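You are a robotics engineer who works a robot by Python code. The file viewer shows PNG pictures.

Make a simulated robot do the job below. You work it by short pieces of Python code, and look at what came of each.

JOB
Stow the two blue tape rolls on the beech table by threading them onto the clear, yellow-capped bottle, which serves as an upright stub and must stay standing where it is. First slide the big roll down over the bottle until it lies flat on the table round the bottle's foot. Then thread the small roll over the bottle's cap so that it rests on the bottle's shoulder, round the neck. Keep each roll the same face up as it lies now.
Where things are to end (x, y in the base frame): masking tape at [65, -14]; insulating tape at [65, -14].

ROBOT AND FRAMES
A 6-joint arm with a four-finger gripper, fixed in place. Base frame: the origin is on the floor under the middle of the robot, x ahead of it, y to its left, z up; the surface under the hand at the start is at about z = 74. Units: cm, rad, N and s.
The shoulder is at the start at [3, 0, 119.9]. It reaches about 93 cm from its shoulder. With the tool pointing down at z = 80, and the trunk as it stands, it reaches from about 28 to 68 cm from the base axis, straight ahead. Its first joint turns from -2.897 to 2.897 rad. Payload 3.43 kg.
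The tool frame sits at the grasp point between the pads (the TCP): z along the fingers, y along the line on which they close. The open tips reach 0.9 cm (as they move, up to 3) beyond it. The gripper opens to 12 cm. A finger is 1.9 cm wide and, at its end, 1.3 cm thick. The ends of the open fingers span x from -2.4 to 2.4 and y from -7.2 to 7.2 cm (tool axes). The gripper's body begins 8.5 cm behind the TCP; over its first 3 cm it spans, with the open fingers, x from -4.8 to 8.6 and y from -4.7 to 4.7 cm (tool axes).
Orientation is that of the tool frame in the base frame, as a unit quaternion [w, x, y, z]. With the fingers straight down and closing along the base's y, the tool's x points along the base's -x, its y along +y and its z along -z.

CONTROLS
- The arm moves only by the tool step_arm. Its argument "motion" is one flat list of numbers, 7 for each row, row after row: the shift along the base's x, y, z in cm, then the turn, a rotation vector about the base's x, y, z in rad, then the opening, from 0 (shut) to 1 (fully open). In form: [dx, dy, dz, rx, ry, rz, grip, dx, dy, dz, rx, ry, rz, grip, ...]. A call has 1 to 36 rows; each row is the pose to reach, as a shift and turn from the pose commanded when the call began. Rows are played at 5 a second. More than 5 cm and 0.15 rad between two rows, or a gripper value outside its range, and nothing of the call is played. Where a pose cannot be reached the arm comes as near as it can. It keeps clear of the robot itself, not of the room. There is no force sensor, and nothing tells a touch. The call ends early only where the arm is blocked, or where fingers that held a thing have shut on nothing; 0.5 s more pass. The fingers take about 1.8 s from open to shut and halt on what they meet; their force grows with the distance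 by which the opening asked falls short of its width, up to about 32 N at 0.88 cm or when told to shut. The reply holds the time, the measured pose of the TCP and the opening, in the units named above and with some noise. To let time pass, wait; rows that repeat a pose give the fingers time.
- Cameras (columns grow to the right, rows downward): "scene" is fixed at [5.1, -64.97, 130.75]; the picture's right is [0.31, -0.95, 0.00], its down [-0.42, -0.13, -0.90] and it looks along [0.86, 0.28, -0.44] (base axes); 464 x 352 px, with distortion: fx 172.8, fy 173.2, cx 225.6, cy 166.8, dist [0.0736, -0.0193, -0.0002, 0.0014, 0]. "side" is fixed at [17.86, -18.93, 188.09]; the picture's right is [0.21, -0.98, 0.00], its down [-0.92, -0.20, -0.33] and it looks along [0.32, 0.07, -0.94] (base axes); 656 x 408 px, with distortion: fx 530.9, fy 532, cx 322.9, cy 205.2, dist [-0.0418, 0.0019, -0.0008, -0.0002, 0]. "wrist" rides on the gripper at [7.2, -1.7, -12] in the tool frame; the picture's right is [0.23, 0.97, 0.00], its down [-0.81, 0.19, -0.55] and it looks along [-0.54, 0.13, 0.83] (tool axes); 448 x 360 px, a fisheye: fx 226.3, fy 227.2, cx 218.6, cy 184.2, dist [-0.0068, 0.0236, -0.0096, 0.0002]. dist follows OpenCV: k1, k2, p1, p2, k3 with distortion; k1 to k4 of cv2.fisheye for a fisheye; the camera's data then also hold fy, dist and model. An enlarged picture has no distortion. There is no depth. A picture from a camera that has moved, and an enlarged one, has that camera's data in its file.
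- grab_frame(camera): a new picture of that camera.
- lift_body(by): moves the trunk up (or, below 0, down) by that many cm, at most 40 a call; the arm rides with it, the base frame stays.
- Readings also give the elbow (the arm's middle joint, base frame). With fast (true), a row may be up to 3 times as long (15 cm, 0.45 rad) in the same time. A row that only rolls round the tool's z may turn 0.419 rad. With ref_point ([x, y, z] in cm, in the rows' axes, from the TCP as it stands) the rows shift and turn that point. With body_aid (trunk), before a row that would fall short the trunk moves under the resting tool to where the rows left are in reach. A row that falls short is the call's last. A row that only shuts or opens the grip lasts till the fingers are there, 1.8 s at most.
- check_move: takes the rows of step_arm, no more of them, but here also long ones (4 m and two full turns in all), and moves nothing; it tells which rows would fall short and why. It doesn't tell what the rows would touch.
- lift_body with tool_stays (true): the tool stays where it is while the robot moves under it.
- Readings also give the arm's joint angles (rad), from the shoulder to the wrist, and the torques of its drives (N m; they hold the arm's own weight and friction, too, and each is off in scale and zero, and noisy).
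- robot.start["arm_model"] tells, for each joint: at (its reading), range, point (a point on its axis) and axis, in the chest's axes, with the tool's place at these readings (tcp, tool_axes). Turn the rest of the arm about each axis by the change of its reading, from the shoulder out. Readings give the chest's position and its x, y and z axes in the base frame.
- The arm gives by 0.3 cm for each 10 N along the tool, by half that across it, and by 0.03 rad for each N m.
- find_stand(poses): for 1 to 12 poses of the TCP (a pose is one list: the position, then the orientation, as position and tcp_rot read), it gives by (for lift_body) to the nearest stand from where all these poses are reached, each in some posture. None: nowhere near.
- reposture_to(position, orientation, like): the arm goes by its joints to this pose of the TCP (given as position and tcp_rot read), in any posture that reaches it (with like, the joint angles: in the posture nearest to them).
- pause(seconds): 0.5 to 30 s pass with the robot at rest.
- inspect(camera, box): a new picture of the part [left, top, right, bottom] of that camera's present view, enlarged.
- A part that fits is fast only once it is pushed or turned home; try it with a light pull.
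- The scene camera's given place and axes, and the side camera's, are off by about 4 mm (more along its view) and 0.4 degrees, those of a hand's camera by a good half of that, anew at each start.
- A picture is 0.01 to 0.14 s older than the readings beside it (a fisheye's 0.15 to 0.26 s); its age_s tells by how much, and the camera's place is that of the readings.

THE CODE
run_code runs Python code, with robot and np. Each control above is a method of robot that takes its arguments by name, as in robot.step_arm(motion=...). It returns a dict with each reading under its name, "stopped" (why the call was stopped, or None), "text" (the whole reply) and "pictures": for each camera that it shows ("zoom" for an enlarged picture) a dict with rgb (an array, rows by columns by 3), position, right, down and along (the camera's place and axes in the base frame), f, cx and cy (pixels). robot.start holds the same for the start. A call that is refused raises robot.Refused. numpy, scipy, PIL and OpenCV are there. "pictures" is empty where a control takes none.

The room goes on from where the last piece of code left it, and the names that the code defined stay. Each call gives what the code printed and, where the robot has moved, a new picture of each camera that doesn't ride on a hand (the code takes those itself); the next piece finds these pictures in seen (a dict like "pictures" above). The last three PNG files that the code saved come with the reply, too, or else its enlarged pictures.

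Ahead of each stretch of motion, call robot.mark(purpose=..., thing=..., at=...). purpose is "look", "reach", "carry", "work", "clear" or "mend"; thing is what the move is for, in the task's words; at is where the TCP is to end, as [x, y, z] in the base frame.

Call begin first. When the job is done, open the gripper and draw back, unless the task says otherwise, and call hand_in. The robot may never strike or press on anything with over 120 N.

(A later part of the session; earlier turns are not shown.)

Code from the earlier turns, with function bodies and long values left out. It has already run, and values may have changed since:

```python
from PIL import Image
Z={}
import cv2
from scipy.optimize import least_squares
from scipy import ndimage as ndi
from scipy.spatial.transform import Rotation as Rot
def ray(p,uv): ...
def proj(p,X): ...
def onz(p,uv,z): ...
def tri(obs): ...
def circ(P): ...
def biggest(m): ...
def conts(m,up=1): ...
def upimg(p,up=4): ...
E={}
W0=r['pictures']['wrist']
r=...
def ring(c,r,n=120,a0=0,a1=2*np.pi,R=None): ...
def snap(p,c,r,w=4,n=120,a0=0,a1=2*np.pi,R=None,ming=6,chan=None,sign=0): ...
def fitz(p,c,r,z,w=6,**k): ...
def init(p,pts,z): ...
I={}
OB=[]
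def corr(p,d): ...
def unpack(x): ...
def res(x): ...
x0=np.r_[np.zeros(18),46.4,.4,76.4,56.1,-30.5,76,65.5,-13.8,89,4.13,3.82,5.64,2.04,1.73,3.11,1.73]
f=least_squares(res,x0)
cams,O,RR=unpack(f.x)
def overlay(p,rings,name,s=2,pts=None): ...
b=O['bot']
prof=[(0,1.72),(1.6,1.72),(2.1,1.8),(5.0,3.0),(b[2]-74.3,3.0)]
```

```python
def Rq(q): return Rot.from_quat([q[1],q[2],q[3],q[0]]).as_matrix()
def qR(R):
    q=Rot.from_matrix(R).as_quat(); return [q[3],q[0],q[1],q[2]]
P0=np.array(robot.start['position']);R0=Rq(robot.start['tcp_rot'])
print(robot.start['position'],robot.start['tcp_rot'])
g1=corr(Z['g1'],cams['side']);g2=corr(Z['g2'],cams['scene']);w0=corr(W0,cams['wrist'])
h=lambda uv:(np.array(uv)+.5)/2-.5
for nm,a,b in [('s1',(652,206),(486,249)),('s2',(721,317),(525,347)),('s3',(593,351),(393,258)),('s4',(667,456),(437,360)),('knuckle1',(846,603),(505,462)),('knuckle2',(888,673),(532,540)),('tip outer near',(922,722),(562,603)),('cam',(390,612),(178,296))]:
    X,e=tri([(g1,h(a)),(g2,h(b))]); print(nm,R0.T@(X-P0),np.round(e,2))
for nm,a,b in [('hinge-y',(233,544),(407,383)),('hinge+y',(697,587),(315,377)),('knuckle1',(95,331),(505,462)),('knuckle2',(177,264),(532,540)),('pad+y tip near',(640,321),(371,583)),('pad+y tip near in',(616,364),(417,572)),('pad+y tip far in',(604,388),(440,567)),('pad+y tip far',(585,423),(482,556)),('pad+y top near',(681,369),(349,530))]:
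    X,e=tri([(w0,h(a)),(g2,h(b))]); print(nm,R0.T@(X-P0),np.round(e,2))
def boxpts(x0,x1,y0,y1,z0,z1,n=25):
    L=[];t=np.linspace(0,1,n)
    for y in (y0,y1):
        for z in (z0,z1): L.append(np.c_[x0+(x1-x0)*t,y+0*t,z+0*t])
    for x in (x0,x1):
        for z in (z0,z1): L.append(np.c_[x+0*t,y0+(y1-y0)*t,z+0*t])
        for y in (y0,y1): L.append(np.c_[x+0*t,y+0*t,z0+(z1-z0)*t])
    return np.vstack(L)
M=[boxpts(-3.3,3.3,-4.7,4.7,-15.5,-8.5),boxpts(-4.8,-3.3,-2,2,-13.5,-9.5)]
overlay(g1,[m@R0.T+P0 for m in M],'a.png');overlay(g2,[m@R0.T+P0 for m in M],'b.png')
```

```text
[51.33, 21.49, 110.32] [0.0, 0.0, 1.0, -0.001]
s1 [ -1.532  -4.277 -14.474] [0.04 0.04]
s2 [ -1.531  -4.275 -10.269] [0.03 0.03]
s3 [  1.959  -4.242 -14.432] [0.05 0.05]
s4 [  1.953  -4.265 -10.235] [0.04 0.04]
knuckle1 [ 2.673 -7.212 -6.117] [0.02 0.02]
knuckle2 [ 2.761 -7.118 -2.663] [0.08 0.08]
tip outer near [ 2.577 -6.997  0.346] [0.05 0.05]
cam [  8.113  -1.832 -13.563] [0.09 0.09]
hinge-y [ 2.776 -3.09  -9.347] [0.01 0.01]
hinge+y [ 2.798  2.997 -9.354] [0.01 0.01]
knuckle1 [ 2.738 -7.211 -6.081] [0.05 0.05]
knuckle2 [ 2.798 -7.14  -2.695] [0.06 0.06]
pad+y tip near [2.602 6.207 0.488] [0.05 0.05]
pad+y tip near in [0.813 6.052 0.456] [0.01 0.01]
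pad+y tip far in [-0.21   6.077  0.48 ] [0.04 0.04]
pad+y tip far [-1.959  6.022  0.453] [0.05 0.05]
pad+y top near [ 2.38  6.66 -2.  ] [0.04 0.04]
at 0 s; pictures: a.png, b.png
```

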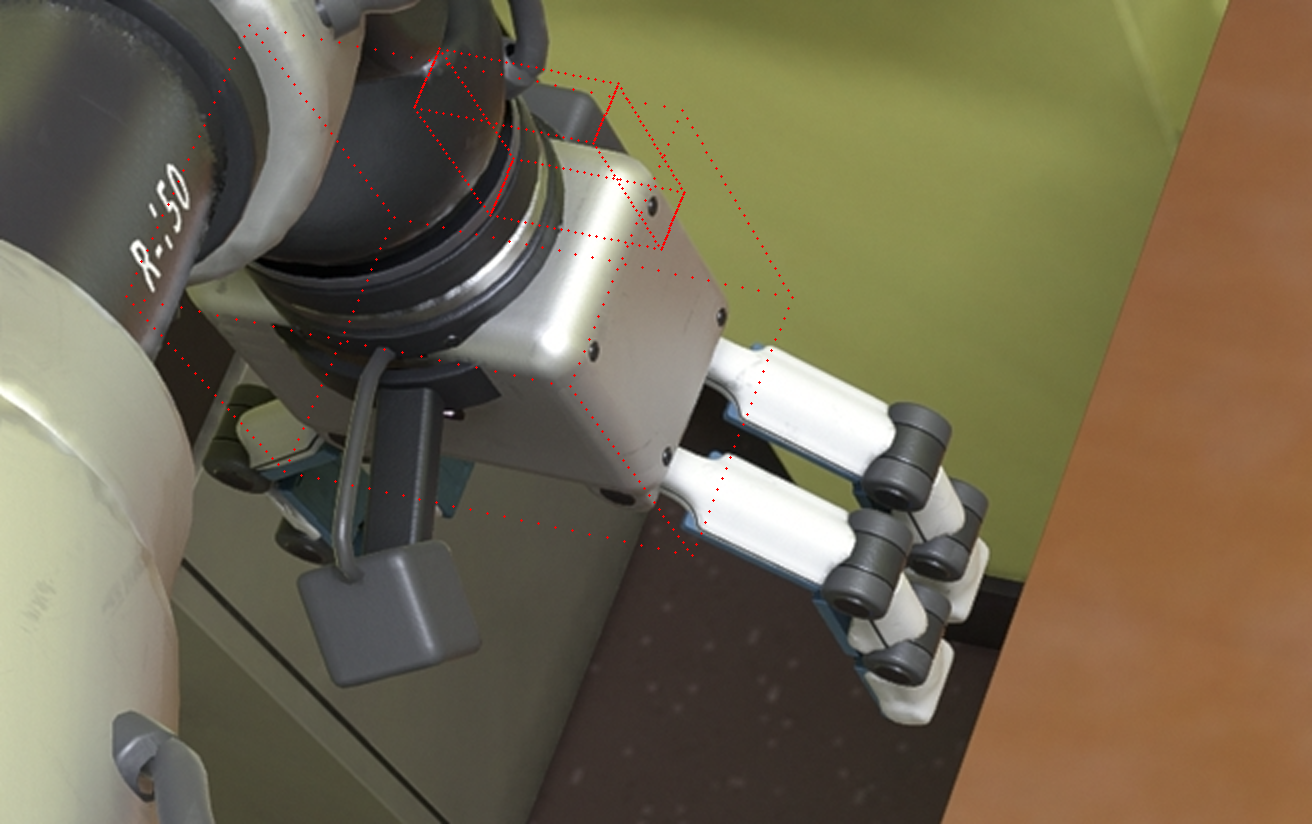

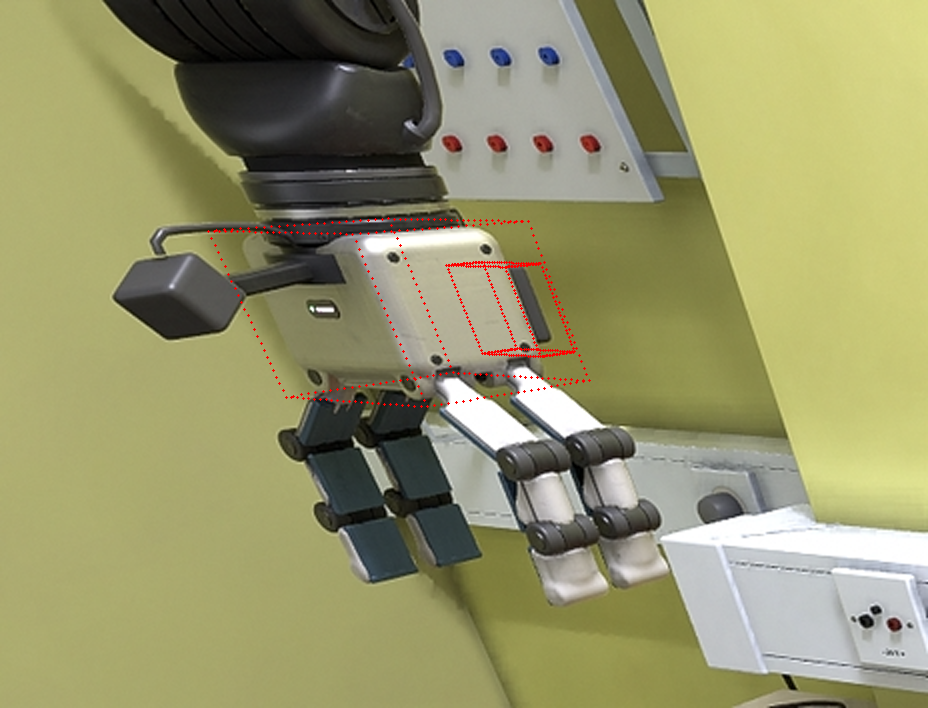

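```python
RD=np.diag([-1.,1,-1]); SH=np.array([2.94,-0.05])
Pc=np.array([51.33,21.49,110.28]); Rc=RD.copy(); Gc=1.0
def az_of(P): return np.arctan2(P[1]-SH[1],P[0]-SH[0])
def ori(az,th,roll=0): return (Rot.from_euler('z',az)*Rot.from_euler('y',-th)*Rot.from_euler('z',roll)).as_matrix()@RD
def rows_of(path):
    L=[]
    for P,R,g in path: L+=list(np.array(P)-Pc)+list(Rot.from_matrix(R@Rc.T).as_rotvec())+[float(np.clip(g,0,1))]
    return [float(v) for v in L]
def steps(path):
    Ps=[Pc]+[p[0] for p in path];Rs=[Rc]+[p[1] for p in path]
    return np.array([np.linalg.norm(Ps[i+1]-Ps[i]) for i in range(len(path))]),np.array([Rot.from_matrix(Rs[i+1]@Rs[i].T).magnitude() for i in range(len(path))])
LOG=[]
def go(path,**k):
    global Pc,Rc,Gc,last
    r=robot.step_arm(motion=rows_of(path),**k); last=r
    Pc,Rc,Gc=np.array(path[-1][0],float),path[-1][1].copy(),path[-1][2]
    LOG.append((Pc.copy(),Rc.copy(),r))
    print(r['text']); print('stopped',r['stopped'],'cmd',Pc,'err',np.array(r['position'])-Pc,Rot.from_matrix(Rq(r['tcp_rot'])@Rc.T).as_rotvec())
    return r
def ease(n):
    t=np.arange(1,n+1)/n; return t*t*(3-2*t)
def bez(C,s):
    C=[np.array(c,float) for c in C]
    while len(C)>1: C=[(1-s)*a+s*b for a,b in zip(C[:-1],C[1:])]
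    return C[0]
def arc(C,n):
    t=np.linspace(0,1,400);P=np.array([bez(C,s) for s in t]);L=np.r_[0,np.cumsum(np.linalg.norm(np.diff(P,axis=0),axis=1))]
    return [(bez(C,np.interp(s*L[-1],L,t)),s) for s in ease(n)]
AM=robot.start['arm_model'];CH=np.array(robot.start['chest position'])
def fk(q):
    R=np.eye(3);t=np.zeros(3);pts=[]
    for i in range(7):
        a=np.array(AM['axis'][i]);p=np.array(AM['point'][i]);pts.append(R@p+t+CH)
        Ri=Rot.from_rotvec(a*(q[i]-AM['at'][i])).as_matrix()
        t=t+R@(p-Ri@p);R=R@Ri
    return R@np.array(AM['tcp'])+t+CH,R@np.array(AM['tool_axes']).T,pts
def ik(P,R,q0):
    def rs(q):
        a,b,_=fk(q); return np.r_[a-P,30*Rot.from_matrix(b@R.T).as_rotvec(),0.02*(q-q0)]
    return least_squares(rs,q0).x
off=np.array([0.25,0,-0.3])
BIG=O['big']+off;SM=O['small']+off;BOT=O['bot']+off;TZ=74.0
TH=np.radians(50)
def rad(az): return np.array([np.cos(az),np.sin(az),0])
a1=az_of(BIG); G1=np.array([BIG[0],BIG[1],TZ+3.08])+0.45*rad(a1); RG1=ori(a1,TH)
PRE1=G1-6*RG1[:,2]
a0=az_of(Pc)
path1=[(P,ori(az_of(P),TH*s,-a0*(1-s)),1.0) for P,s in arc([Pc,Pc*0.5+PRE1*0.5+[0,-3,3],PRE1+[0,0,7],PRE1],16)]
print(steps(path1))
q=np.array(AM['at'])
a2=az_of(BOT); G2=np.array([BOT[0],BOT[1],G1[2]])+0.45*rad(a2); RG2=ori(a2,TH)
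rest=[(G1,RG1,1),(G1+[0,0,18],RG1,.86),(G2+[0,0,18],RG2,.86),(G2,RG2,.86),(G2-8*RG2[:,2],RG2,1)]
for P,R,g in path1+rest:
    q=ik(P,R,q);print(P,q,fk(q)[2][3])
print(robot.check_move(motion=rows_of(path1+rest))['text'])
sd=corr(robot.start['pictures']['side'],cams['side'])
print(onz(sd,[(133,260),(522,345),(214,238),(449,289)],74.3))
```

```text
(array([0.429, 1.212, 1.883, 2.443, 2.89 , 3.226, 3.45 , 3.561, 3.561, 3.449, 3.225, 2.889, 2.441, 1.882, 1.211, 0.429]), array([0.01 , 0.028, 0.043, 0.056, 0.066, 0.074, 0.08 , 0.083, 0.084, 0.082, 0.077, 0.069, 0.059, 0.046, 0.03 , 0.011]))
[ 51.226  21.174 110.009] [-0.414  0.571  0.     1.511  0.     1.05   0.414] [ 23.285   8.894 147.537]
[ 50.928  20.287 109.239] [-0.401  0.546  0.     1.581  0.     0.978  0.401] [ 22.747   8.345 148.092]
[ 50.46   18.922 108.029] [-0.38   0.511  0.     1.684  0.     0.866  0.38 ] [ 22.002   7.561 148.815]
[ 49.841  17.177 106.435] [-0.352  0.475  0.     1.808  0.     0.722  0.353] [ 21.219   6.665 149.531]
[ 49.094  15.154 104.511] [-0.318  0.446  0.     1.943  0.     0.551  0.321] [ 20.6     5.768 150.089]
[ 48.245  12.954 102.31 ] [-0.279  0.431  0.     2.08   0.     0.354  0.286] [ 20.386   4.958 150.356]
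[47.322 10.678 99.887] [-0.237  0.44   0.     2.211  0.001  0.135  0.248] [ 20.842   4.278 150.196]
[46.363  8.428 97.299] [-0.193  0.481  0.     2.329 -0.001 -0.104  0.21 ] [ 22.209   3.712 149.426]
[45.41   6.301 94.607] [-0.148  0.559  0.     2.425 -0.    -0.36   0.17 ] [ 24.583   3.186 147.806]
[44.509  4.391 91.879] [-0.106  0.674  0.     2.492 -0.    -0.62   0.133] [ 27.752   2.6   145.112]
[43.715  2.787 89.196] [-0.069  0.814  0.     2.525 -0.    -0.868  0.097] [ 31.133   1.91  141.359]
[43.08   1.563 86.658] [-0.04   0.961  0.     2.526 -0.    -1.083  0.065] [ 34.03    1.196 136.99 ]
[42.646  0.761 84.394] [-0.02   1.093  0.     2.504 -0.    -1.248  0.039] [ 36.043   0.622 132.745]
[42.421  0.359 82.569] [-0.01   1.195  0.     2.471 -0.    -1.36   0.018] [ 37.196   0.301 129.307]
[42.353  0.241 81.365] [-0.007  1.259  0.     2.443 -0.    -1.424  0.005] [ 37.735   0.203 127.101]
[42.348  0.232 80.937] [-0.007  1.281  0.     2.432 -0.    -1.444 -0.   ] [ 37.888   0.196 126.333]
[46.944  0.265 77.08 ] [-0.007  1.341  0.     2.231 -0.    -1.304 -0.   ] [ 38.218   0.199 124.221]
[46.944  0.265 95.08 ] [-0.007  0.723  0.     2.567 -0.    -1.021 -0.   ] [ 29.114   0.136 143.847]
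[ 65.979 -13.823  95.08 ] [ 0.215  0.873  0.     1.871 -0.    -0.475  0.   ] [ 31.732  -6.341 139.675]
[ 65.979 -13.823  77.08 ] [ 0.215  1.341  0.     1.596 -0.    -0.668  0.   ] [ 37.405  -7.581 124.227]
[ 59.992 -12.515  82.222] [ 0.215  1.159  0.     1.927 -0.    -0.817  0.   ] [ 36.048  -7.284 130.545]
every row is in reach
[[ 34.824  27.47   74.3  ]
 [ 35.414 -58.215  74.3  ]
 [ 43.627  11.401  74.3  ]
 [ 43.817 -41.385  74.3  ]]
at 0 s; pictures: scene, side
```

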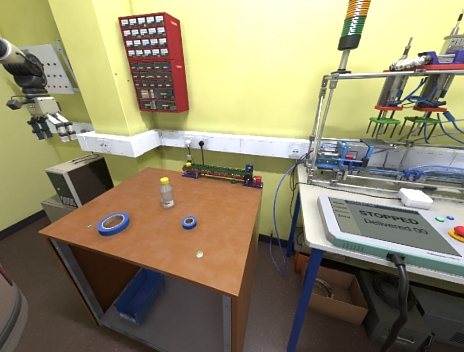

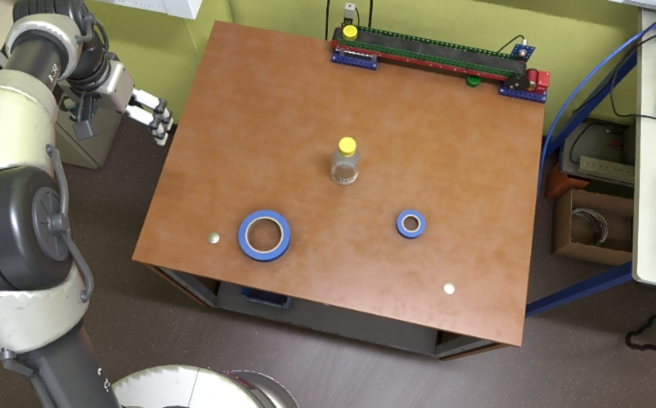

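```python
robot.mark(purpose='reach',thing='big blue tape roll (masking tape)',at=[float(v) for v in G1])
r=go(path1)
W1=robot.grab_frame(camera='wrist')['pictures']['wrist']
print({a:b for a,b in W1.items() if a!='rgb'})
overlay(corr(W1,cams['wrist']),[ring(BIG,5.61),ring(BIG,3.8),ring(BOT,1.74,20)],'w1.png')
```

```text
t: 3.6
position: [42.42, 0.23, 80.99]
tcp_rot: [0.423, -0.005, 0.906, 0.003]
opening: 11.96
joint angles: [-0.003, 1.283, 0.0, 2.431, -0.003, -1.445, -0.002]
joint torques: [-0.26, -19.9, -0.37, 1.82, 0.52, -1.62, -0.07]
elbow: [38.34, 0.04, 126.46]
joints allow a turn about the tool's z of: [2.967, -2.967]
trunk travel left (down, up): [-11.0, 33.0]
chest position: [-0.06, -0.05, 119.78]
chest axes: [[1.0, 0.0, 0.0], [0.0, 1.0, 0.0], [0.0, 0.0, 1.0]]
stopped None cmd [42.348  0.232 80.937] err [ 0.072 -0.002  0.053] [ 0.001 -0.001  0.004]
{'position': array([28.44, -1.52, 83.15]), 'right': array([-0.155,  0.972, -0.176]), 'down': array([0.097, 0.193, 0.977]), 'along': array([ 0.983,  0.135, -0.124]), 'f': 226.3, 'cx': 218.6, 'cy': 184.2, 'fy': 227.2, 'dist': array([-0.007,  0.024, -0.01 ,  0.   ]), 'model': 'fisheye', 'age_s': 0.208}
at 4 s; pictures: scene, side, w1.png
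```

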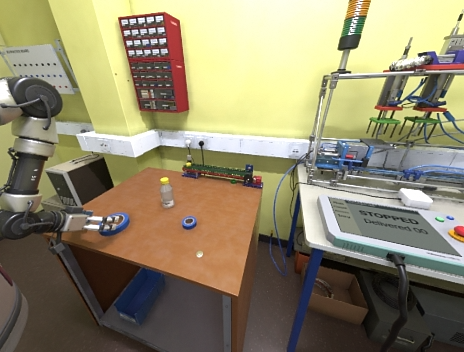

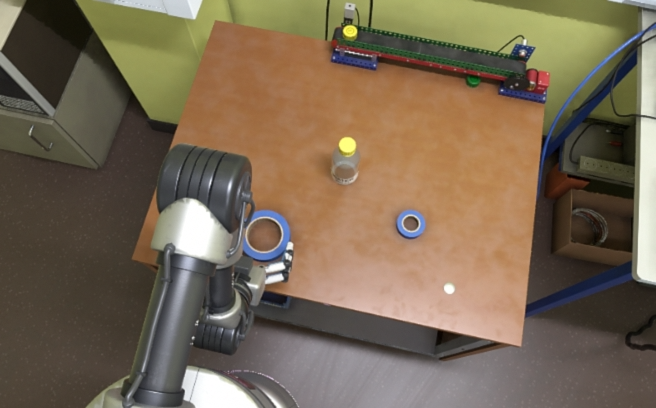

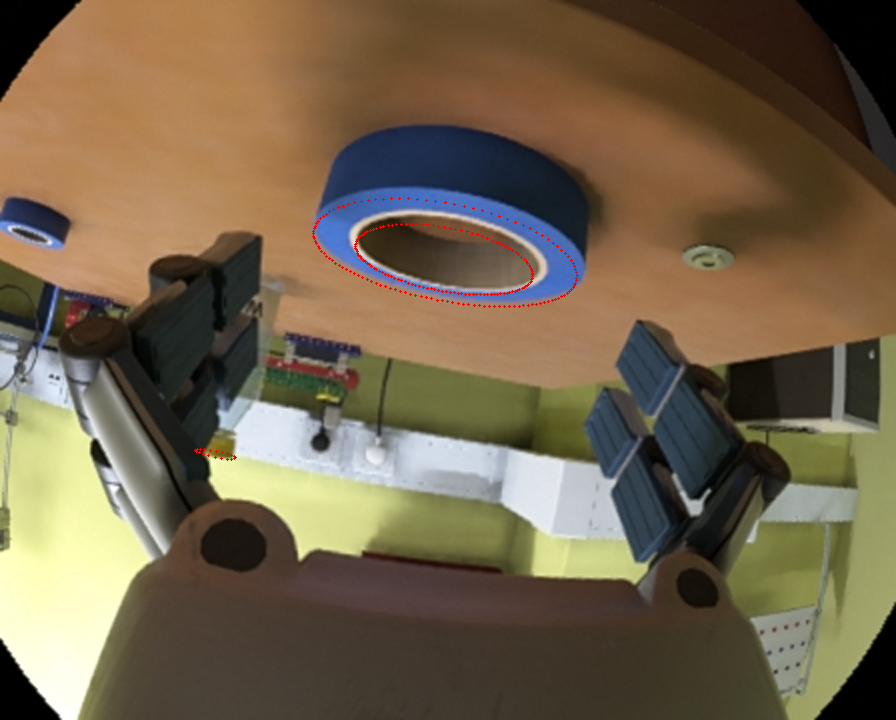

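```python
def zoom(name,cam,box,save=True,s=2):
    p=robot.inspect(camera=cam,box=[int(v) for v in box])['pictures']['zoom']; Z[name]=p
    if save: Image.fromarray(p['rgb']).resize((p['rgb'].shape[1]*s,p['rgb'].shape[0]*s),Image.LANCZOS).save(name+'.png')
    return p
zoom('big4','wrist',[150,50,300,165],False)
zoom('small4','wrist',[0,92,42,130],False)
zoom('fl','wrist',[85,108,150,210]);zoom('fr','wrist',[285,152,355,250])
zoom('g3','scene',[60,195,135,245])
```

```text
at 4 s; pictures: fl.png, fr.png, g3.png
```

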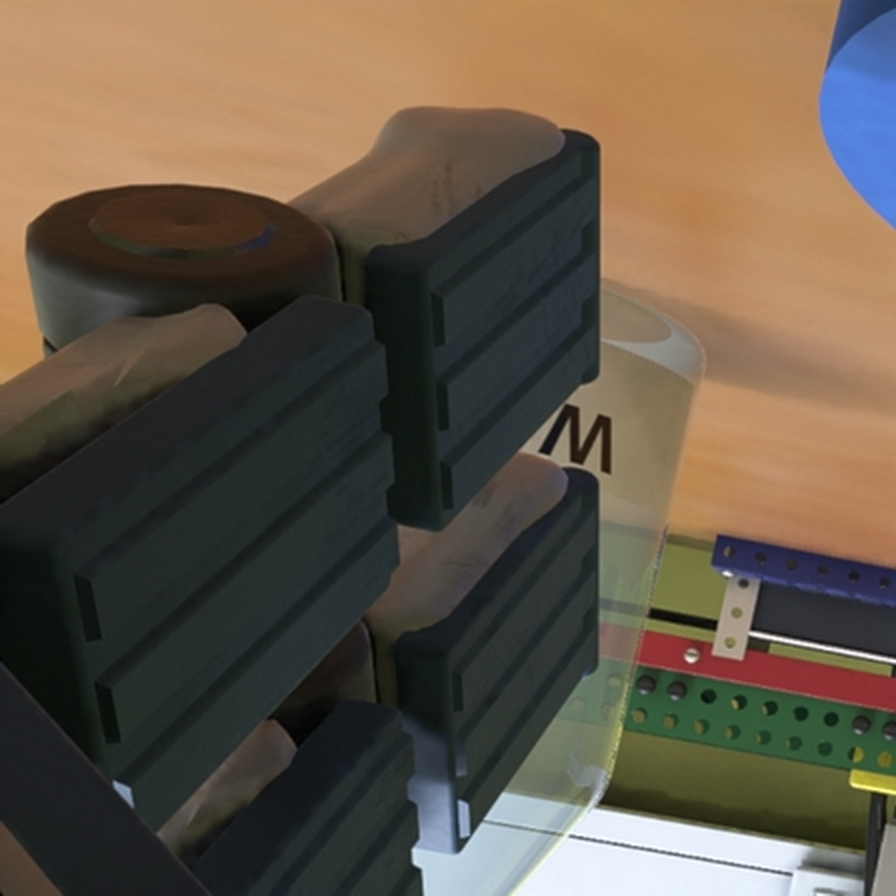

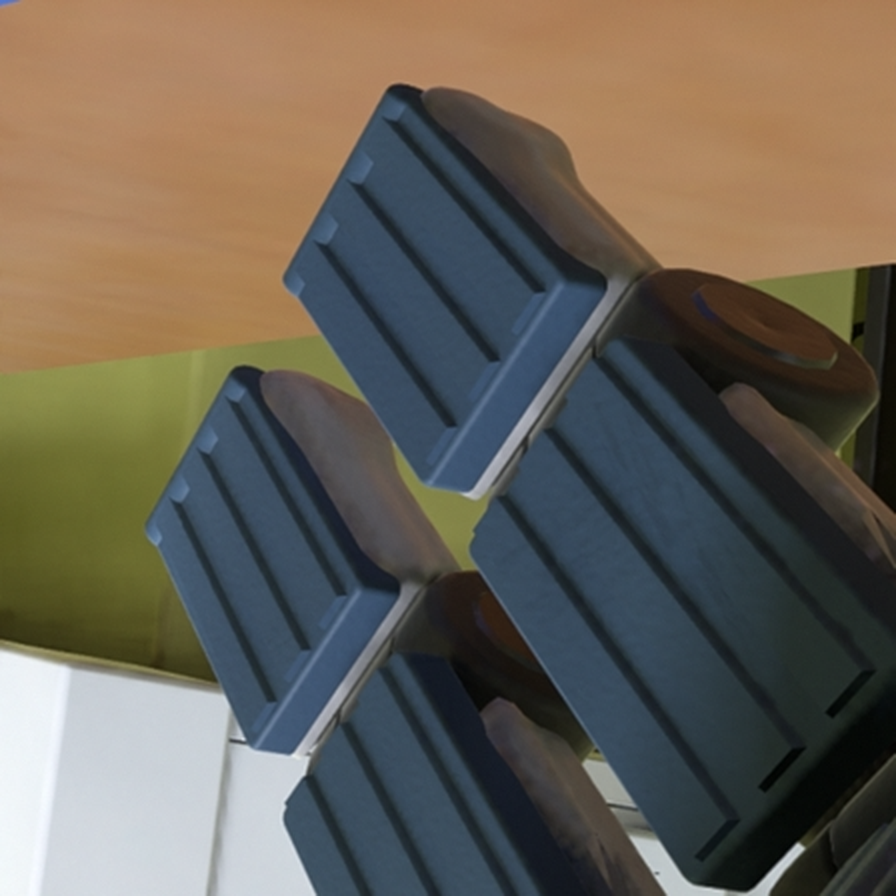

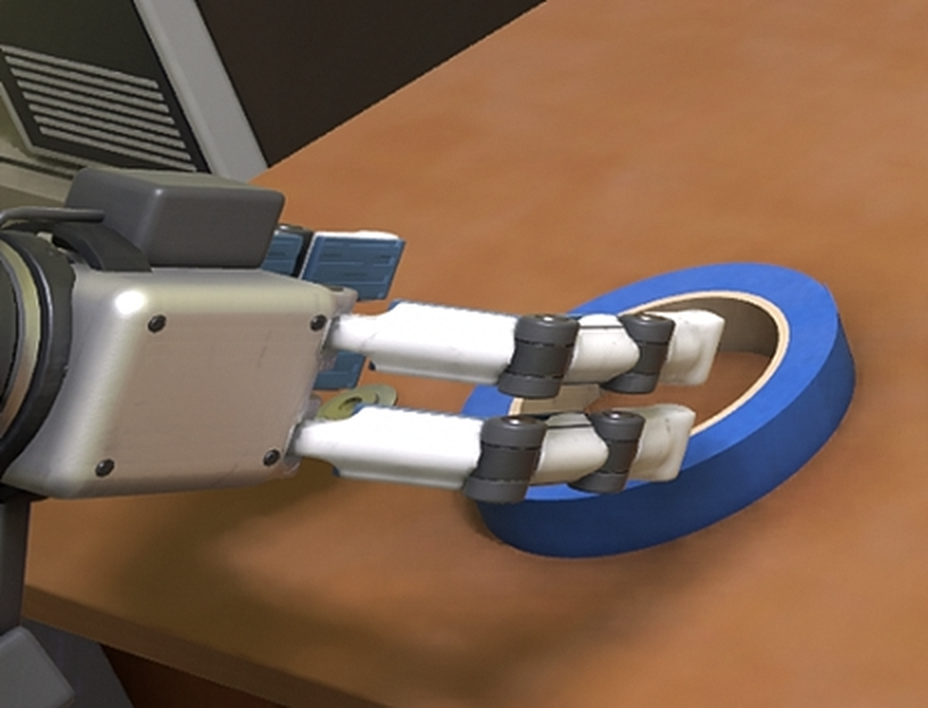

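```python
# new edge observations
def fit3(p,c,r,w=(12,5,3,2),**k):
    c=np.array(c,float)
    for ww in w:
        e=snap(p,c,r,ww,**k)
        c=least_squares(lambda q:np.r_[pixres(p,q,r,e,k.get('R')),(q-c)*0.3],c,loss='soft_l1',f_scale=.4).x
    d=pixres(p,c,r,e,k.get('R')); ok=np.abs(d)<0.7
    return e[ok],c,d[ok].std(),ok.mean()
def pixres(p,c,r,e,R=None):
    R=np.eye(3) if R is None else R
    def g(uv):
        d=ray(p,uv)@R;o=(p['position']-c)@R
        P=o+d*(-o[2]/d[:,2])[:,None];return (P[:,:2]**2).sum(1)-r*r
    g0=g(e);gx=(g(e+[.01,0])-g0)/.01;gy=(g(e+[0,.01])-g0)/.01
    return g0/np.hypot(gx,gy)
p=corr(Z['big4'],cams['wrist'])
e1,c,s,fr=fit3(p,BIG+[-.25,0,-.3],4.11,chan=[-1,-.5,.3]);print(c,s,fr)
e2,c2,s,fr=fit3(p,c,5.61,w=(4,2));print(c2,s,fr)
overlay(p,[ring(c,4.11),ring(c2,5.61),ring(c2-[0,0,2.49],5.61)],'a.png')
p=corr(Z['small4'],cams['wrist'])
e3,c3,s,fr=fit3(p,O['small']+c-O['big'],2.04,w=(8,4,2),chan=[-1,-.5,.3]);print(c3,s,fr)
overlay(p,[ring(c3,2.04),ring(c3,3.11),ring(c3-[0,0,1.89],3.11)],'b.png')
CO=[(n,k,cam,0,p,e) for n,k,cam,p,e in OB]+[('big','core','wrist',1,Z['big4'],e1),('big','out','wrist',1,Z['big4'],e2),('small','core','wrist',1,Z['small4'],e3)]
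ST=[(P0,None,W0),(np.array(last['position']),None,W1)]
# nominal camera-in-tool from the two readings
def camB(p):
    U,_,Vt=np.linalg.svd(np.c_[p['right'],p['down'],p['along']]);return U@Vt
Rt=[R0,Rq(last['tcp_rot'])]
for (P,_,w),R in zip(ST,Rt): print(R.T@(w['position']-P),(R.T@camB(w)).T.ravel().round(4))
ST=[(P0,R0),(np.array(last['position']),Rt[1])]
```

```text
[45.869  0.354 76.424] 0.21394355921756975 1.0
[45.895  0.356 76.41 ] 0.29734236785900114 0.9833333333333333
[ 55.505 -30.52   75.924] 0.24640486675739556 1.0
[  7.22   -1.744 -11.927] [ 0.231  0.973 -0.004 -0.811  0.19  -0.554 -0.538  0.131  0.833]
[  7.331  -1.585 -12.121] [ 0.229  0.974  0.004 -0.812  0.193 -0.551 -0.537  0.123  0.835]
at 4 s; pictures: a.png, b.png
```

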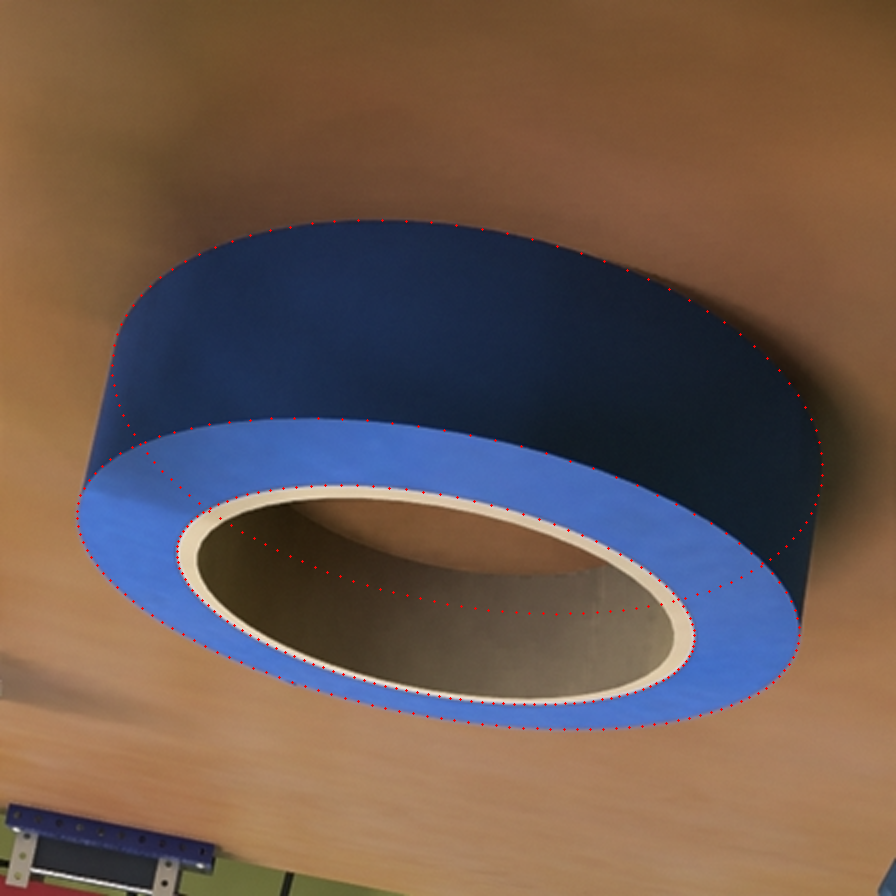

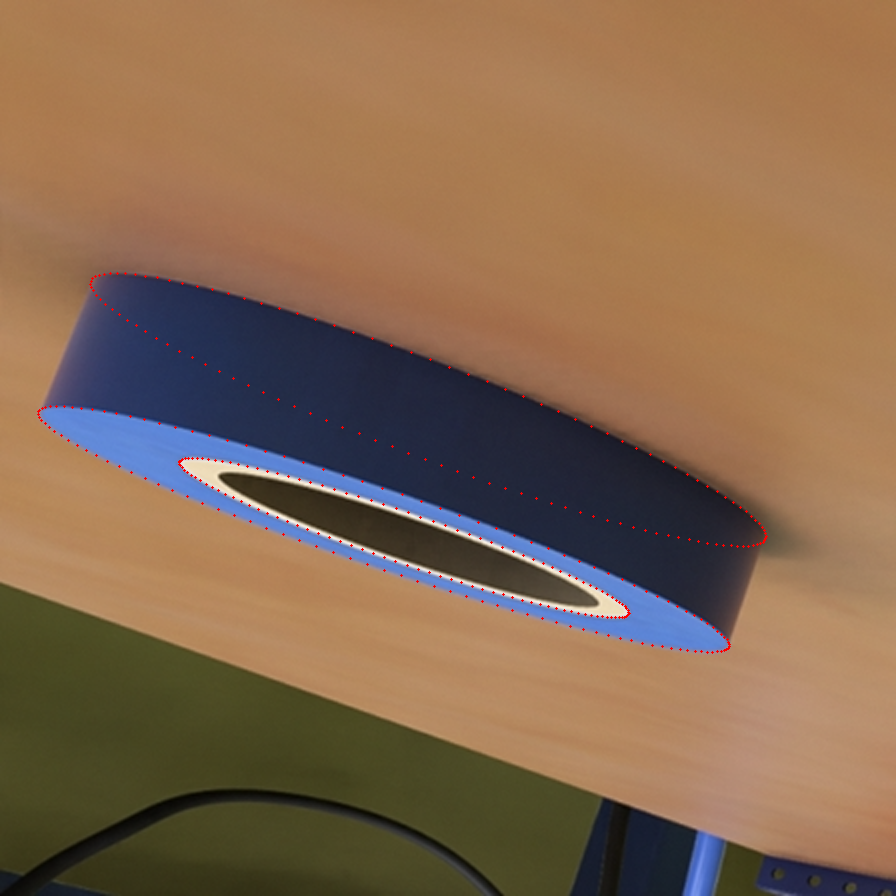

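```python
# nominal mount from the start picture
Bn=RD.T@camB(W0); tn=RD.T@(W0['position']-np.array([51.33,21.49,110.25]))
print(tn,Bn.T)
def tool_from_cam(w):
    R=camB(w)@Bn.T; return w['position']-R@tn,R
a,b=tool_from_cam(W1); print('cam-derived',a-Pc,Rot.from_matrix(b@Rc.T).as_rotvec())
a,b,_=fk(last['joint angles']); print('fk',a-Pc,Rot.from_matrix(b@Rc.T).as_rotvec())
def mkstop(Pcmd,Rcmd,r,w):
    a,b=tool_from_cam(w)
    P=(Pcmd+np.array(r['position'])+a)/3
    R=Rot.from_matrix(np.array([Rcmd,Rq(r['tcp_rot']),b])).mean().as_matrix()
    return P,R
ST=[mkstop(np.array([51.33,21.49,110.25]),RD,robot.start,W0),mkstop(Pc,Rc,last,W1)]
PO=[]
for im,sy,tips,bases in (('fl',-1,[(600,134),(600,381),(598,474),(598,674)],[(428,265),(441,530),(447,648),(460,853)]),('fr',1,[(390,83),(281,281),(234,365),(143,529)],[(566,280),(421,484),(364,587),(247,748)])):
    for i in range(4):
        PO.append((('tip',sy,i),'wrist',1,Z[im],h(tips[i]),1.5));PO.append((('base',sy,i),'wrist',1,Z[im],h(bases[i]),2))
for im,cam,st,pts in (('g1','side',0,[(652,206),(721,317),(593,351),(667,456)]),('g2','scene',0,[(486,249),(525,347),(393,258),(437,360)]),('g3','scene',1,[(156,323),(317,322),(104,467),(271,457)])):
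    for i in range(4): PO.append((('screw',-1,i),cam,st,Z[im],h(pts[i]),.6))
for cam,st,p,uv,sy in (('wrist',0,W0,(233,544),-1),('wrist',0,W0,(697,587),1),('scene',0,Z['g2'],(407,383),-1),('scene',0,Z['g2'],(315,377),1)):
    PO.append((('hinge',sy,0),cam,st,p,h(uv),.8))
for i,uv in enumerate([(371,583),(417,572),(440,567),(482,556)]): PO.append((('tip',1,i),'scene',0,Z['g2'],h(uv),1.2))
PO.append((('tip',1,3),'scene',1,Z['g3'],h((406,240)),1.2));PO.append((('tip',1,2),'scene',1,Z['g3'],h((387,299)),1.2))
V={'side':cams['side'].copy(),'scene':cams['scene'].copy(),'wrist':cams['wrist'].copy(),'big':O['big'].copy(),'small':O['small'].copy(),'bot':O['bot'].copy(),
 'g':np.array([2.4,.5,5.98,6.1,.88,-1.6,1.75,4.27,-14.1,-9.9,2.55,3.05,-9.0]),'s0':np.zeros(6),'s1':np.zeros(6)}
for k,v in RR.items(): V[k]=np.array([v])
def tool(V,st):
    d=V['s%d'%st];P,R=ST[st];return P+d[:3],Rot.from_rotvec(d[3:]).as_matrix()@R
def wcam(p,P,R,d):
    q=dict(p);q['position']=P+R@tn;q['right'],q['down'],q['along']=(R@Bn).T;return corr(q,d)
def cam_of(V,cam,st,p):
    return wcam(p,*tool(V,st),V['wrist']) if cam=='wrist' else corr(p,V[cam])
def gpt(g,key):
    k,sy,i=key
    if k in('tip','base'): return np.array([[g[0],g[1],-g[1],-g[0]][i],sy*g[2 if k=='tip' else 3],g[4 if k=='tip' else 5]])
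    if k=='screw': return np.array([g[6]*(-1 if i<2 else 1),-g[7],g[8+i%2]])
    return np.array([g[10],sy*g[11],g[12]])
def resV(V):
    out=[]
    for n,k,cam,st,p,e in CO: out.append(pixres(cam_of(V,cam,st,p),V[n],V[n,k][0],e)/(1.2 if n!='bot' else 2.5))
    for key,cam,st,p,uv,s in PO:
        P,R=tool(V,st);out.append((proj(cam_of(V,cam,st,p),P+R@gpt(V['g'],key))[0]-uv)/s)
    for cam,sp,sr in (('side',.4,.007),('scene',.4,.007),('wrist',.25,.005)): out.append(V[cam]/np.array([sp,sp,sp*1.7,sr,sr,sr]))
    for st in range(len(ST)): out.append(V['s%d'%st]/np.array([.05]*3+[.003]*3))
    out.append((V['g'][[0,1,2,4]]-[2.4,.5,5.98,.88])/[.05,.07,.05,.08])
    out.append([(V['big'][2]-2.495-V['small'][2]+1.895)/.03])
    return np.concatenate(out)
def solve(V,resV=resV):
    ks=list(V);n=np.cumsum([0]+[len(V[k]) for k in ks])
    un=lambda x:{k:x[n[i]:n[i+1]] for i,k in enumerate(ks)}
    f=least_squares(lambda x:resV(un(x)),np.concatenate([V[k] for k in ks]),x_scale='jac')
    S=un(np.sqrt(np.diag(np.linalg.inv(f.jac.T@f.jac))));V2=un(f.x)
    for k in ks: print(k,V2[k],'+-',S[k])
    print('cost',f.cost,len(f.fun));return V2
V=solve(V)
P,R=tool(V,1);print(P-Pc,Rot.from_matrix(R@Rc.T).as_rotvec())
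```

```text
[  7.22  -1.72 -12.  ] [[ 0.23   0.973 -0.002]
 [-0.811  0.191 -0.554]
 [-0.538  0.129  0.833]]
cam-derived [-0.086  0.042  0.017] [-0.001  0.001 -0.002]
fk [-0.025 -0.081 -0.052] [ 0.  0. -0.]
side [ 0.26  -0.053  0.341 -0.002 -0.001 -0.006] +- [0.144 0.128 0.219 0.001 0.001 0.002]
scene [-0.421  0.318  0.3    0.006 -0.003  0.009] +- [0.158 0.097 0.218 0.001 0.002 0.001]
wrist [-0.155 -0.028  0.521  0.002 -0.002  0.   ] +- [0.025 0.043 0.074 0.002 0.002 0.001]
big [46.496  0.286 76.327] +- [0.059 0.042 0.064]
small [ 56.245 -30.65   75.706] +- [0.096 0.09  0.067]
bot [ 65.546 -13.719  88.908] +- [0.072 0.073 0.064]
g [  2.338   0.449   5.975   6.084   0.803  -1.829   1.748   4.331 -14.075  -9.868   2.441   3.085  -8.913] +- [0.012 0.01  0.022 0.023 0.065 0.069 0.01  0.042 0.088 0.083 0.036 0.029 0.081]
s0 [ 0.031  0.05  -0.014  0.    -0.001  0.001] +- [0.044 0.042 0.044 0.001 0.002 0.002]
s1 [-0.031 -0.052  0.02   0.001 -0.001  0.   ] +- [0.044 0.041 0.045 0.001 0.001 0.002]
('big', 'core') [4.113] +- [0.008]
('big', 'in') [3.801] +- [0.008]
('big', 'out') [5.609] +- [0.011]
('small', 'core') [2.043] +- [0.004]
('small', 'in') [1.73] +- [0.004]
('small', 'out') [3.109] +- [0.006]
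('bot', 'top') [1.729] +- [0.007]
cost 46.27806439278609 2929
[-0.035 -0.039  0.044] [ 0.001 -0.001  0.001]
at 4 s; pictures: none, as the robot has not moved
```

```python
BIG,SM,BOT=V['big'].copy(),V['small'].copy(),V['bot'].copy();TZ=73.83
G1=np.array([BIG[0],BIG[1],TZ+3.10])+0.45*rad(a1)
path=[(Pc+(G1-Pc)*s,RG1,1.0) for s in ease(7)]+[(G1,RG1,0.85),(G1,RG1,0.85)]
r=go(path)
W2=robot.grab_frame(camera='wrist')['pictures']['wrist']
overlay(corr(W2,V['wrist']),[ring(BIG,5.61),ring(BIG,3.8),ring(BOT,1.74,20)],'w1.png')
zoom('g4','scene',[65,195,140,250])
```

```text
t: 6.6
position: [47.08, 0.35, 76.94]
tcp_rot: [0.421, -0.003, 0.907, 0.002]
opening: 10.96
joint angles: [-0.007, 1.346, 0.0, 2.227, -0.002, -1.302, 0.0]
joint torques: [0.35, -21.31, -0.19, 0.38, 0.33, -1.55, -0.12]
elbow: [38.34, 0.16, 124.3]
joints allow a turn about the tool's z of: [2.967, -2.967]
trunk travel left (down, up): [-11.0, 33.0]
chest position: [-0.06, -0.05, 119.77]
chest axes: [[1.0, 0.0, 0.0], [0.0, 1.0, 0.0], [0.0, 0.0, 1.0]]
stopped None cmd [46.946  0.289 76.93 ] err [0.134 0.061 0.01 ] [ 0.001  0.004 -0.   ]
at 7 s; pictures: scene, side, w1.png, g4.png
```

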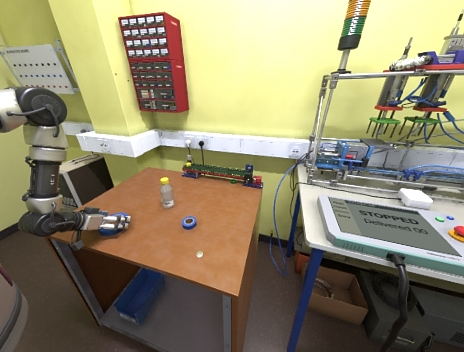

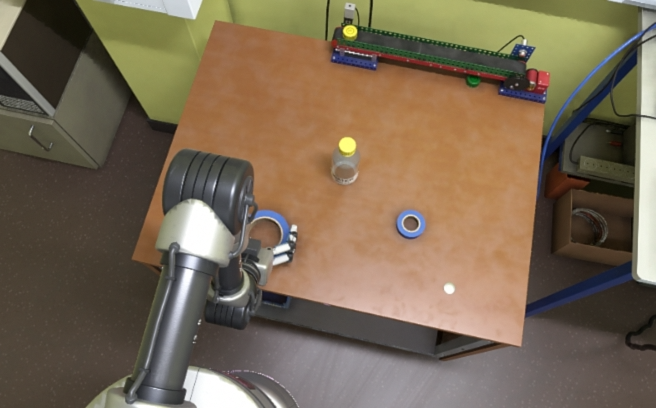

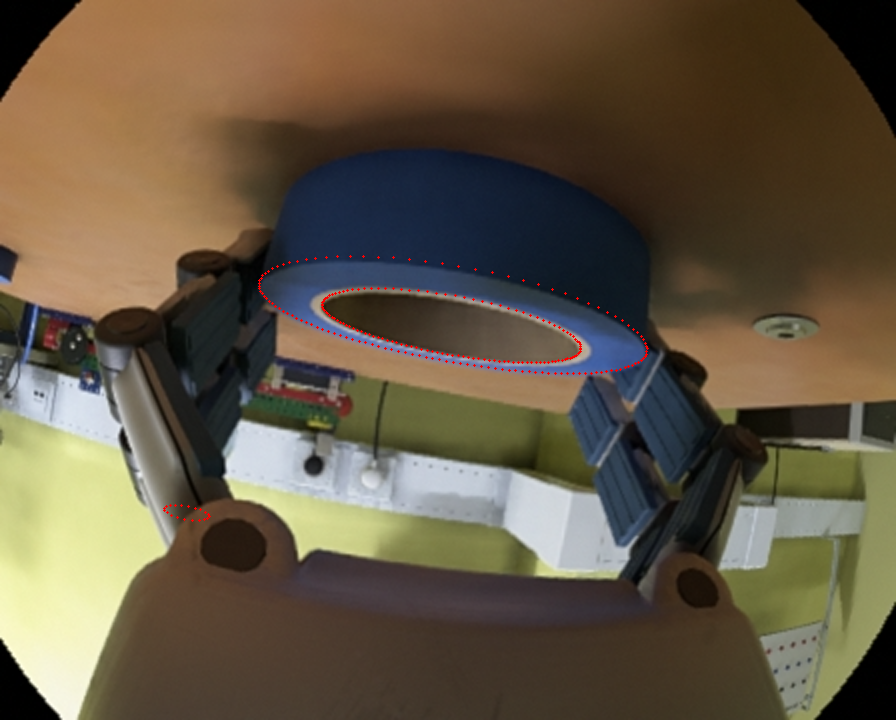

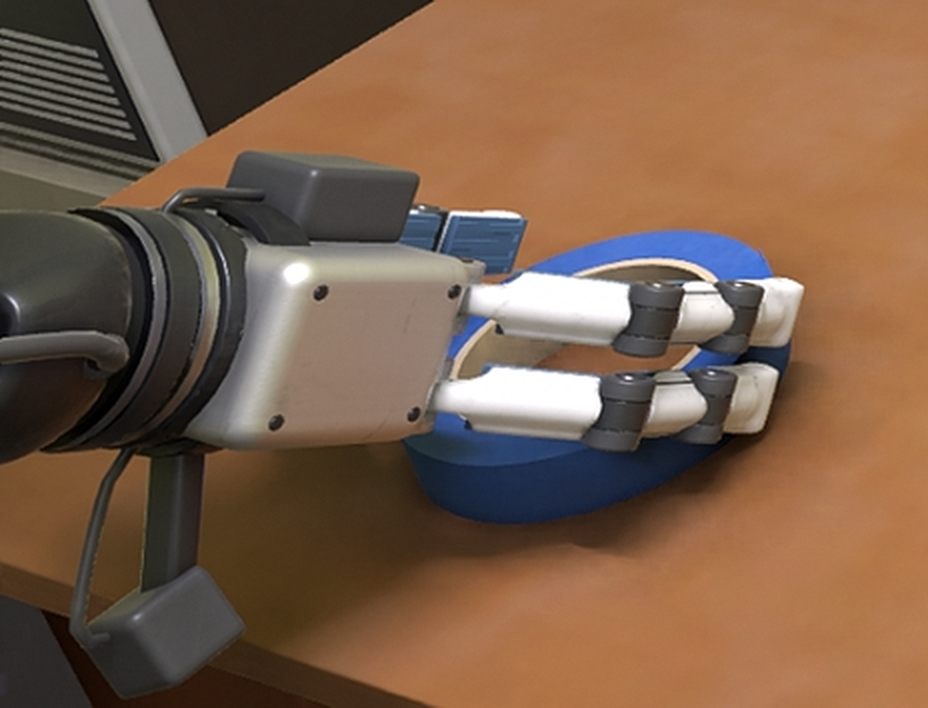

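```python
a2=az_of(BOT); G2=np.array([BOT[0],BOT[1],G1[2]])+0.45*rad(a2); RG2=ori(a2,TH)
H2=G2+[0,0,BOT[2]-TZ+2.0]
C=[Pc,Pc+[0,0,15],Pc*0.65+G2*0.35+[0,0,23],H2+[-1,.7,4],H2]
path=[(P,ori(az_of(P),TH),0.85) for P,s in arc(C,17)]
print(steps(path))
q=np.array(last['joint angles'])
for P,R,g in path:
    q=ik(P,R,q);c=P-0.45*rad(az_of(P));print(P,q,'gap',round(np.linalg.norm(c[:2]-BOT[:2])-5.61,1),'above cap',round(P[2]-3.1-BOT[2],1))
print(robot.check_move(motion=rows_of(path))['text'])
```

```text
(array([0.372, 1.055, 1.647, 2.148, 2.558, 2.875, 3.101, 3.236, 3.281, 3.236, 3.101, 2.874, 2.555, 2.145, 1.642, 1.049, 0.371]), array([0.001, 0.   , 0.002, 0.004, 0.008, 0.013, 0.019, 0.024, 0.028, 0.029, 0.027, 0.023, 0.019, 0.014, 0.009, 0.004, 0.001]))
[46.947  0.288 77.302] [-0.007  1.335 -0.     2.237 -0.    -1.303 -0.   ] gap 18.0 above cap -14.7
[46.969  0.272 78.357] [-0.007  1.303  0.     2.262 -0.    -1.297 -0.   ] gap 18.0 above cap -13.7
[47.057  0.206 80.001] [-0.006  1.252 -0.     2.3   -0.    -1.283 -0.   ] gap 17.9 above cap -12.0
[47.283  0.039 82.131] [-0.002  1.183 -0.     2.342 -0.    -1.257 -0.   ] gap 17.6 above cap -9.9
[47.736 -0.296 84.626] [ 0.006  1.098 -0.     2.382 -0.    -1.212 -0.   ] gap 17.1 above cap -7.4
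[48.517 -0.876 87.331] [ 0.018  1.002 -0.     2.411 -0.    -1.145 -0.   ] gap 16.1 above cap -4.7
[49.719 -1.767 90.048] [ 0.037  0.903 -0.     2.42  -0.    -1.054 -0.   ] gap 14.6 above cap -2.0
[51.384 -3.003 92.533] [ 0.061  0.817 -0.     2.4   -0.    -0.948 -0.   ] gap 12.5 above cap 0.5
[53.46  -4.544 94.554] [ 0.089  0.755 -0.     2.353 -0.    -0.839  0.   ] gap 9.9 above cap 2.5
[55.799 -6.28  95.963] [ 0.118  0.726 -0.     2.283 -0.    -0.74   0.   ] gap 7.0 above cap 4.0
[58.211 -8.07  96.735] [ 0.144  0.726 -0.     2.2   -0.    -0.657  0.   ] gap 4.0 above cap 4.7
[60.514 -9.778 96.933] [ 0.168  0.748 -0.     2.112 -0.    -0.591  0.   ] gap 1.2 above cap 4.9
[ 62.555 -11.29   96.656] [ 0.187  0.782 -0.     2.028 -0.    -0.541  0.   ] gap -1.4 above cap 4.6
[ 64.201 -12.508  96.017] [ 0.201  0.822 -0.     1.955 -0.    -0.508  0.   ] gap -3.4 above cap 4.0
[ 65.329 -13.338  95.16 ] [ 0.21   0.861 -0.     1.9   -0.    -0.492  0.   ] gap -4.8 above cap 3.2
[ 65.869 -13.732  94.351] [ 0.214  0.889 -0.     1.87  -0.    -0.49   0.   ] gap -5.5 above cap 2.3
[ 65.986 -13.815  94.008] [ 0.215  0.899 -0.     1.862 -0.    -0.493  0.   ] gap -5.6 above cap 2.0
every row is in reach
at 7 s; pictures: scene, side
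```

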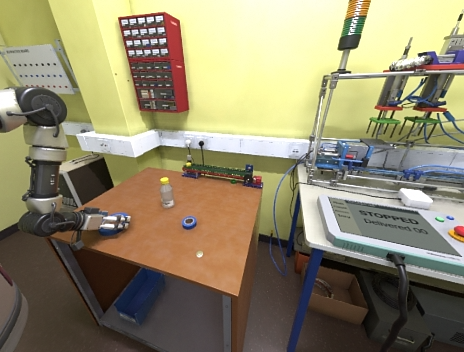

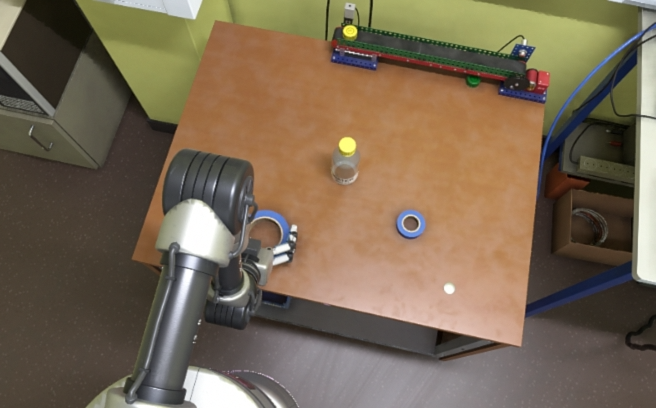

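```python
zoom('big5','wrist',[120,65,335,200],False)
robot.mark(purpose='carry',thing='big blue tape roll (masking tape)',at=[float(v) for v in G2])
r=go(path)
W3=robot.grab_frame(camera='wrist')['pictures']['wrist']
c=Pc-0.45*rad(a2)+[0,0,-3.1+2.5]
overlay(corr(W3,V['wrist']),[ring(c,5.61),ring(c,3.8),ring(BOT,1.74,40)],'w1.png')
zoom('s5','side',[295,95,395,195]);zoom('c5','scene',[130,150,200,215])
```

```text
t: 8.4
position: [49.29, -1.4, 88.93]
tcp_rot: [0.42, 0.014, 0.907, -0.005]
opening: 10.18
joint angles: [0.031, 0.942, 0.0, 2.416, -0.003, -1.086, 0.002]
joint torques: [-0.11, -20.24, -0.1, -1.21, 0.55, -1.65, -0.08]
elbow: [33.66, -0.84, 137.6]
joints allow a turn about the tool's z of: [2.967, -2.967]
trunk travel left (down, up): [-11.0, 33.0]
chest position: [-0.03, -0.02, 119.77]
chest axes: [[1.0, 0.0, -0.0003], [0.0, 1.0, -0.0002], [0.0003, 0.0002, 1.0]]
stopped in row 7: the held thing left the tool; the commanded pose is now the measured one
stopped stopped in row 7: the held thing left the tool; the commanded pose is now the measured one cmd [ 65.986 -13.815  94.008] err [-16.696  12.415  -5.078] [0.003 0.005 0.185]
at 8 s; pictures: scene, side, w1.png, s5.png, c5.png
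```

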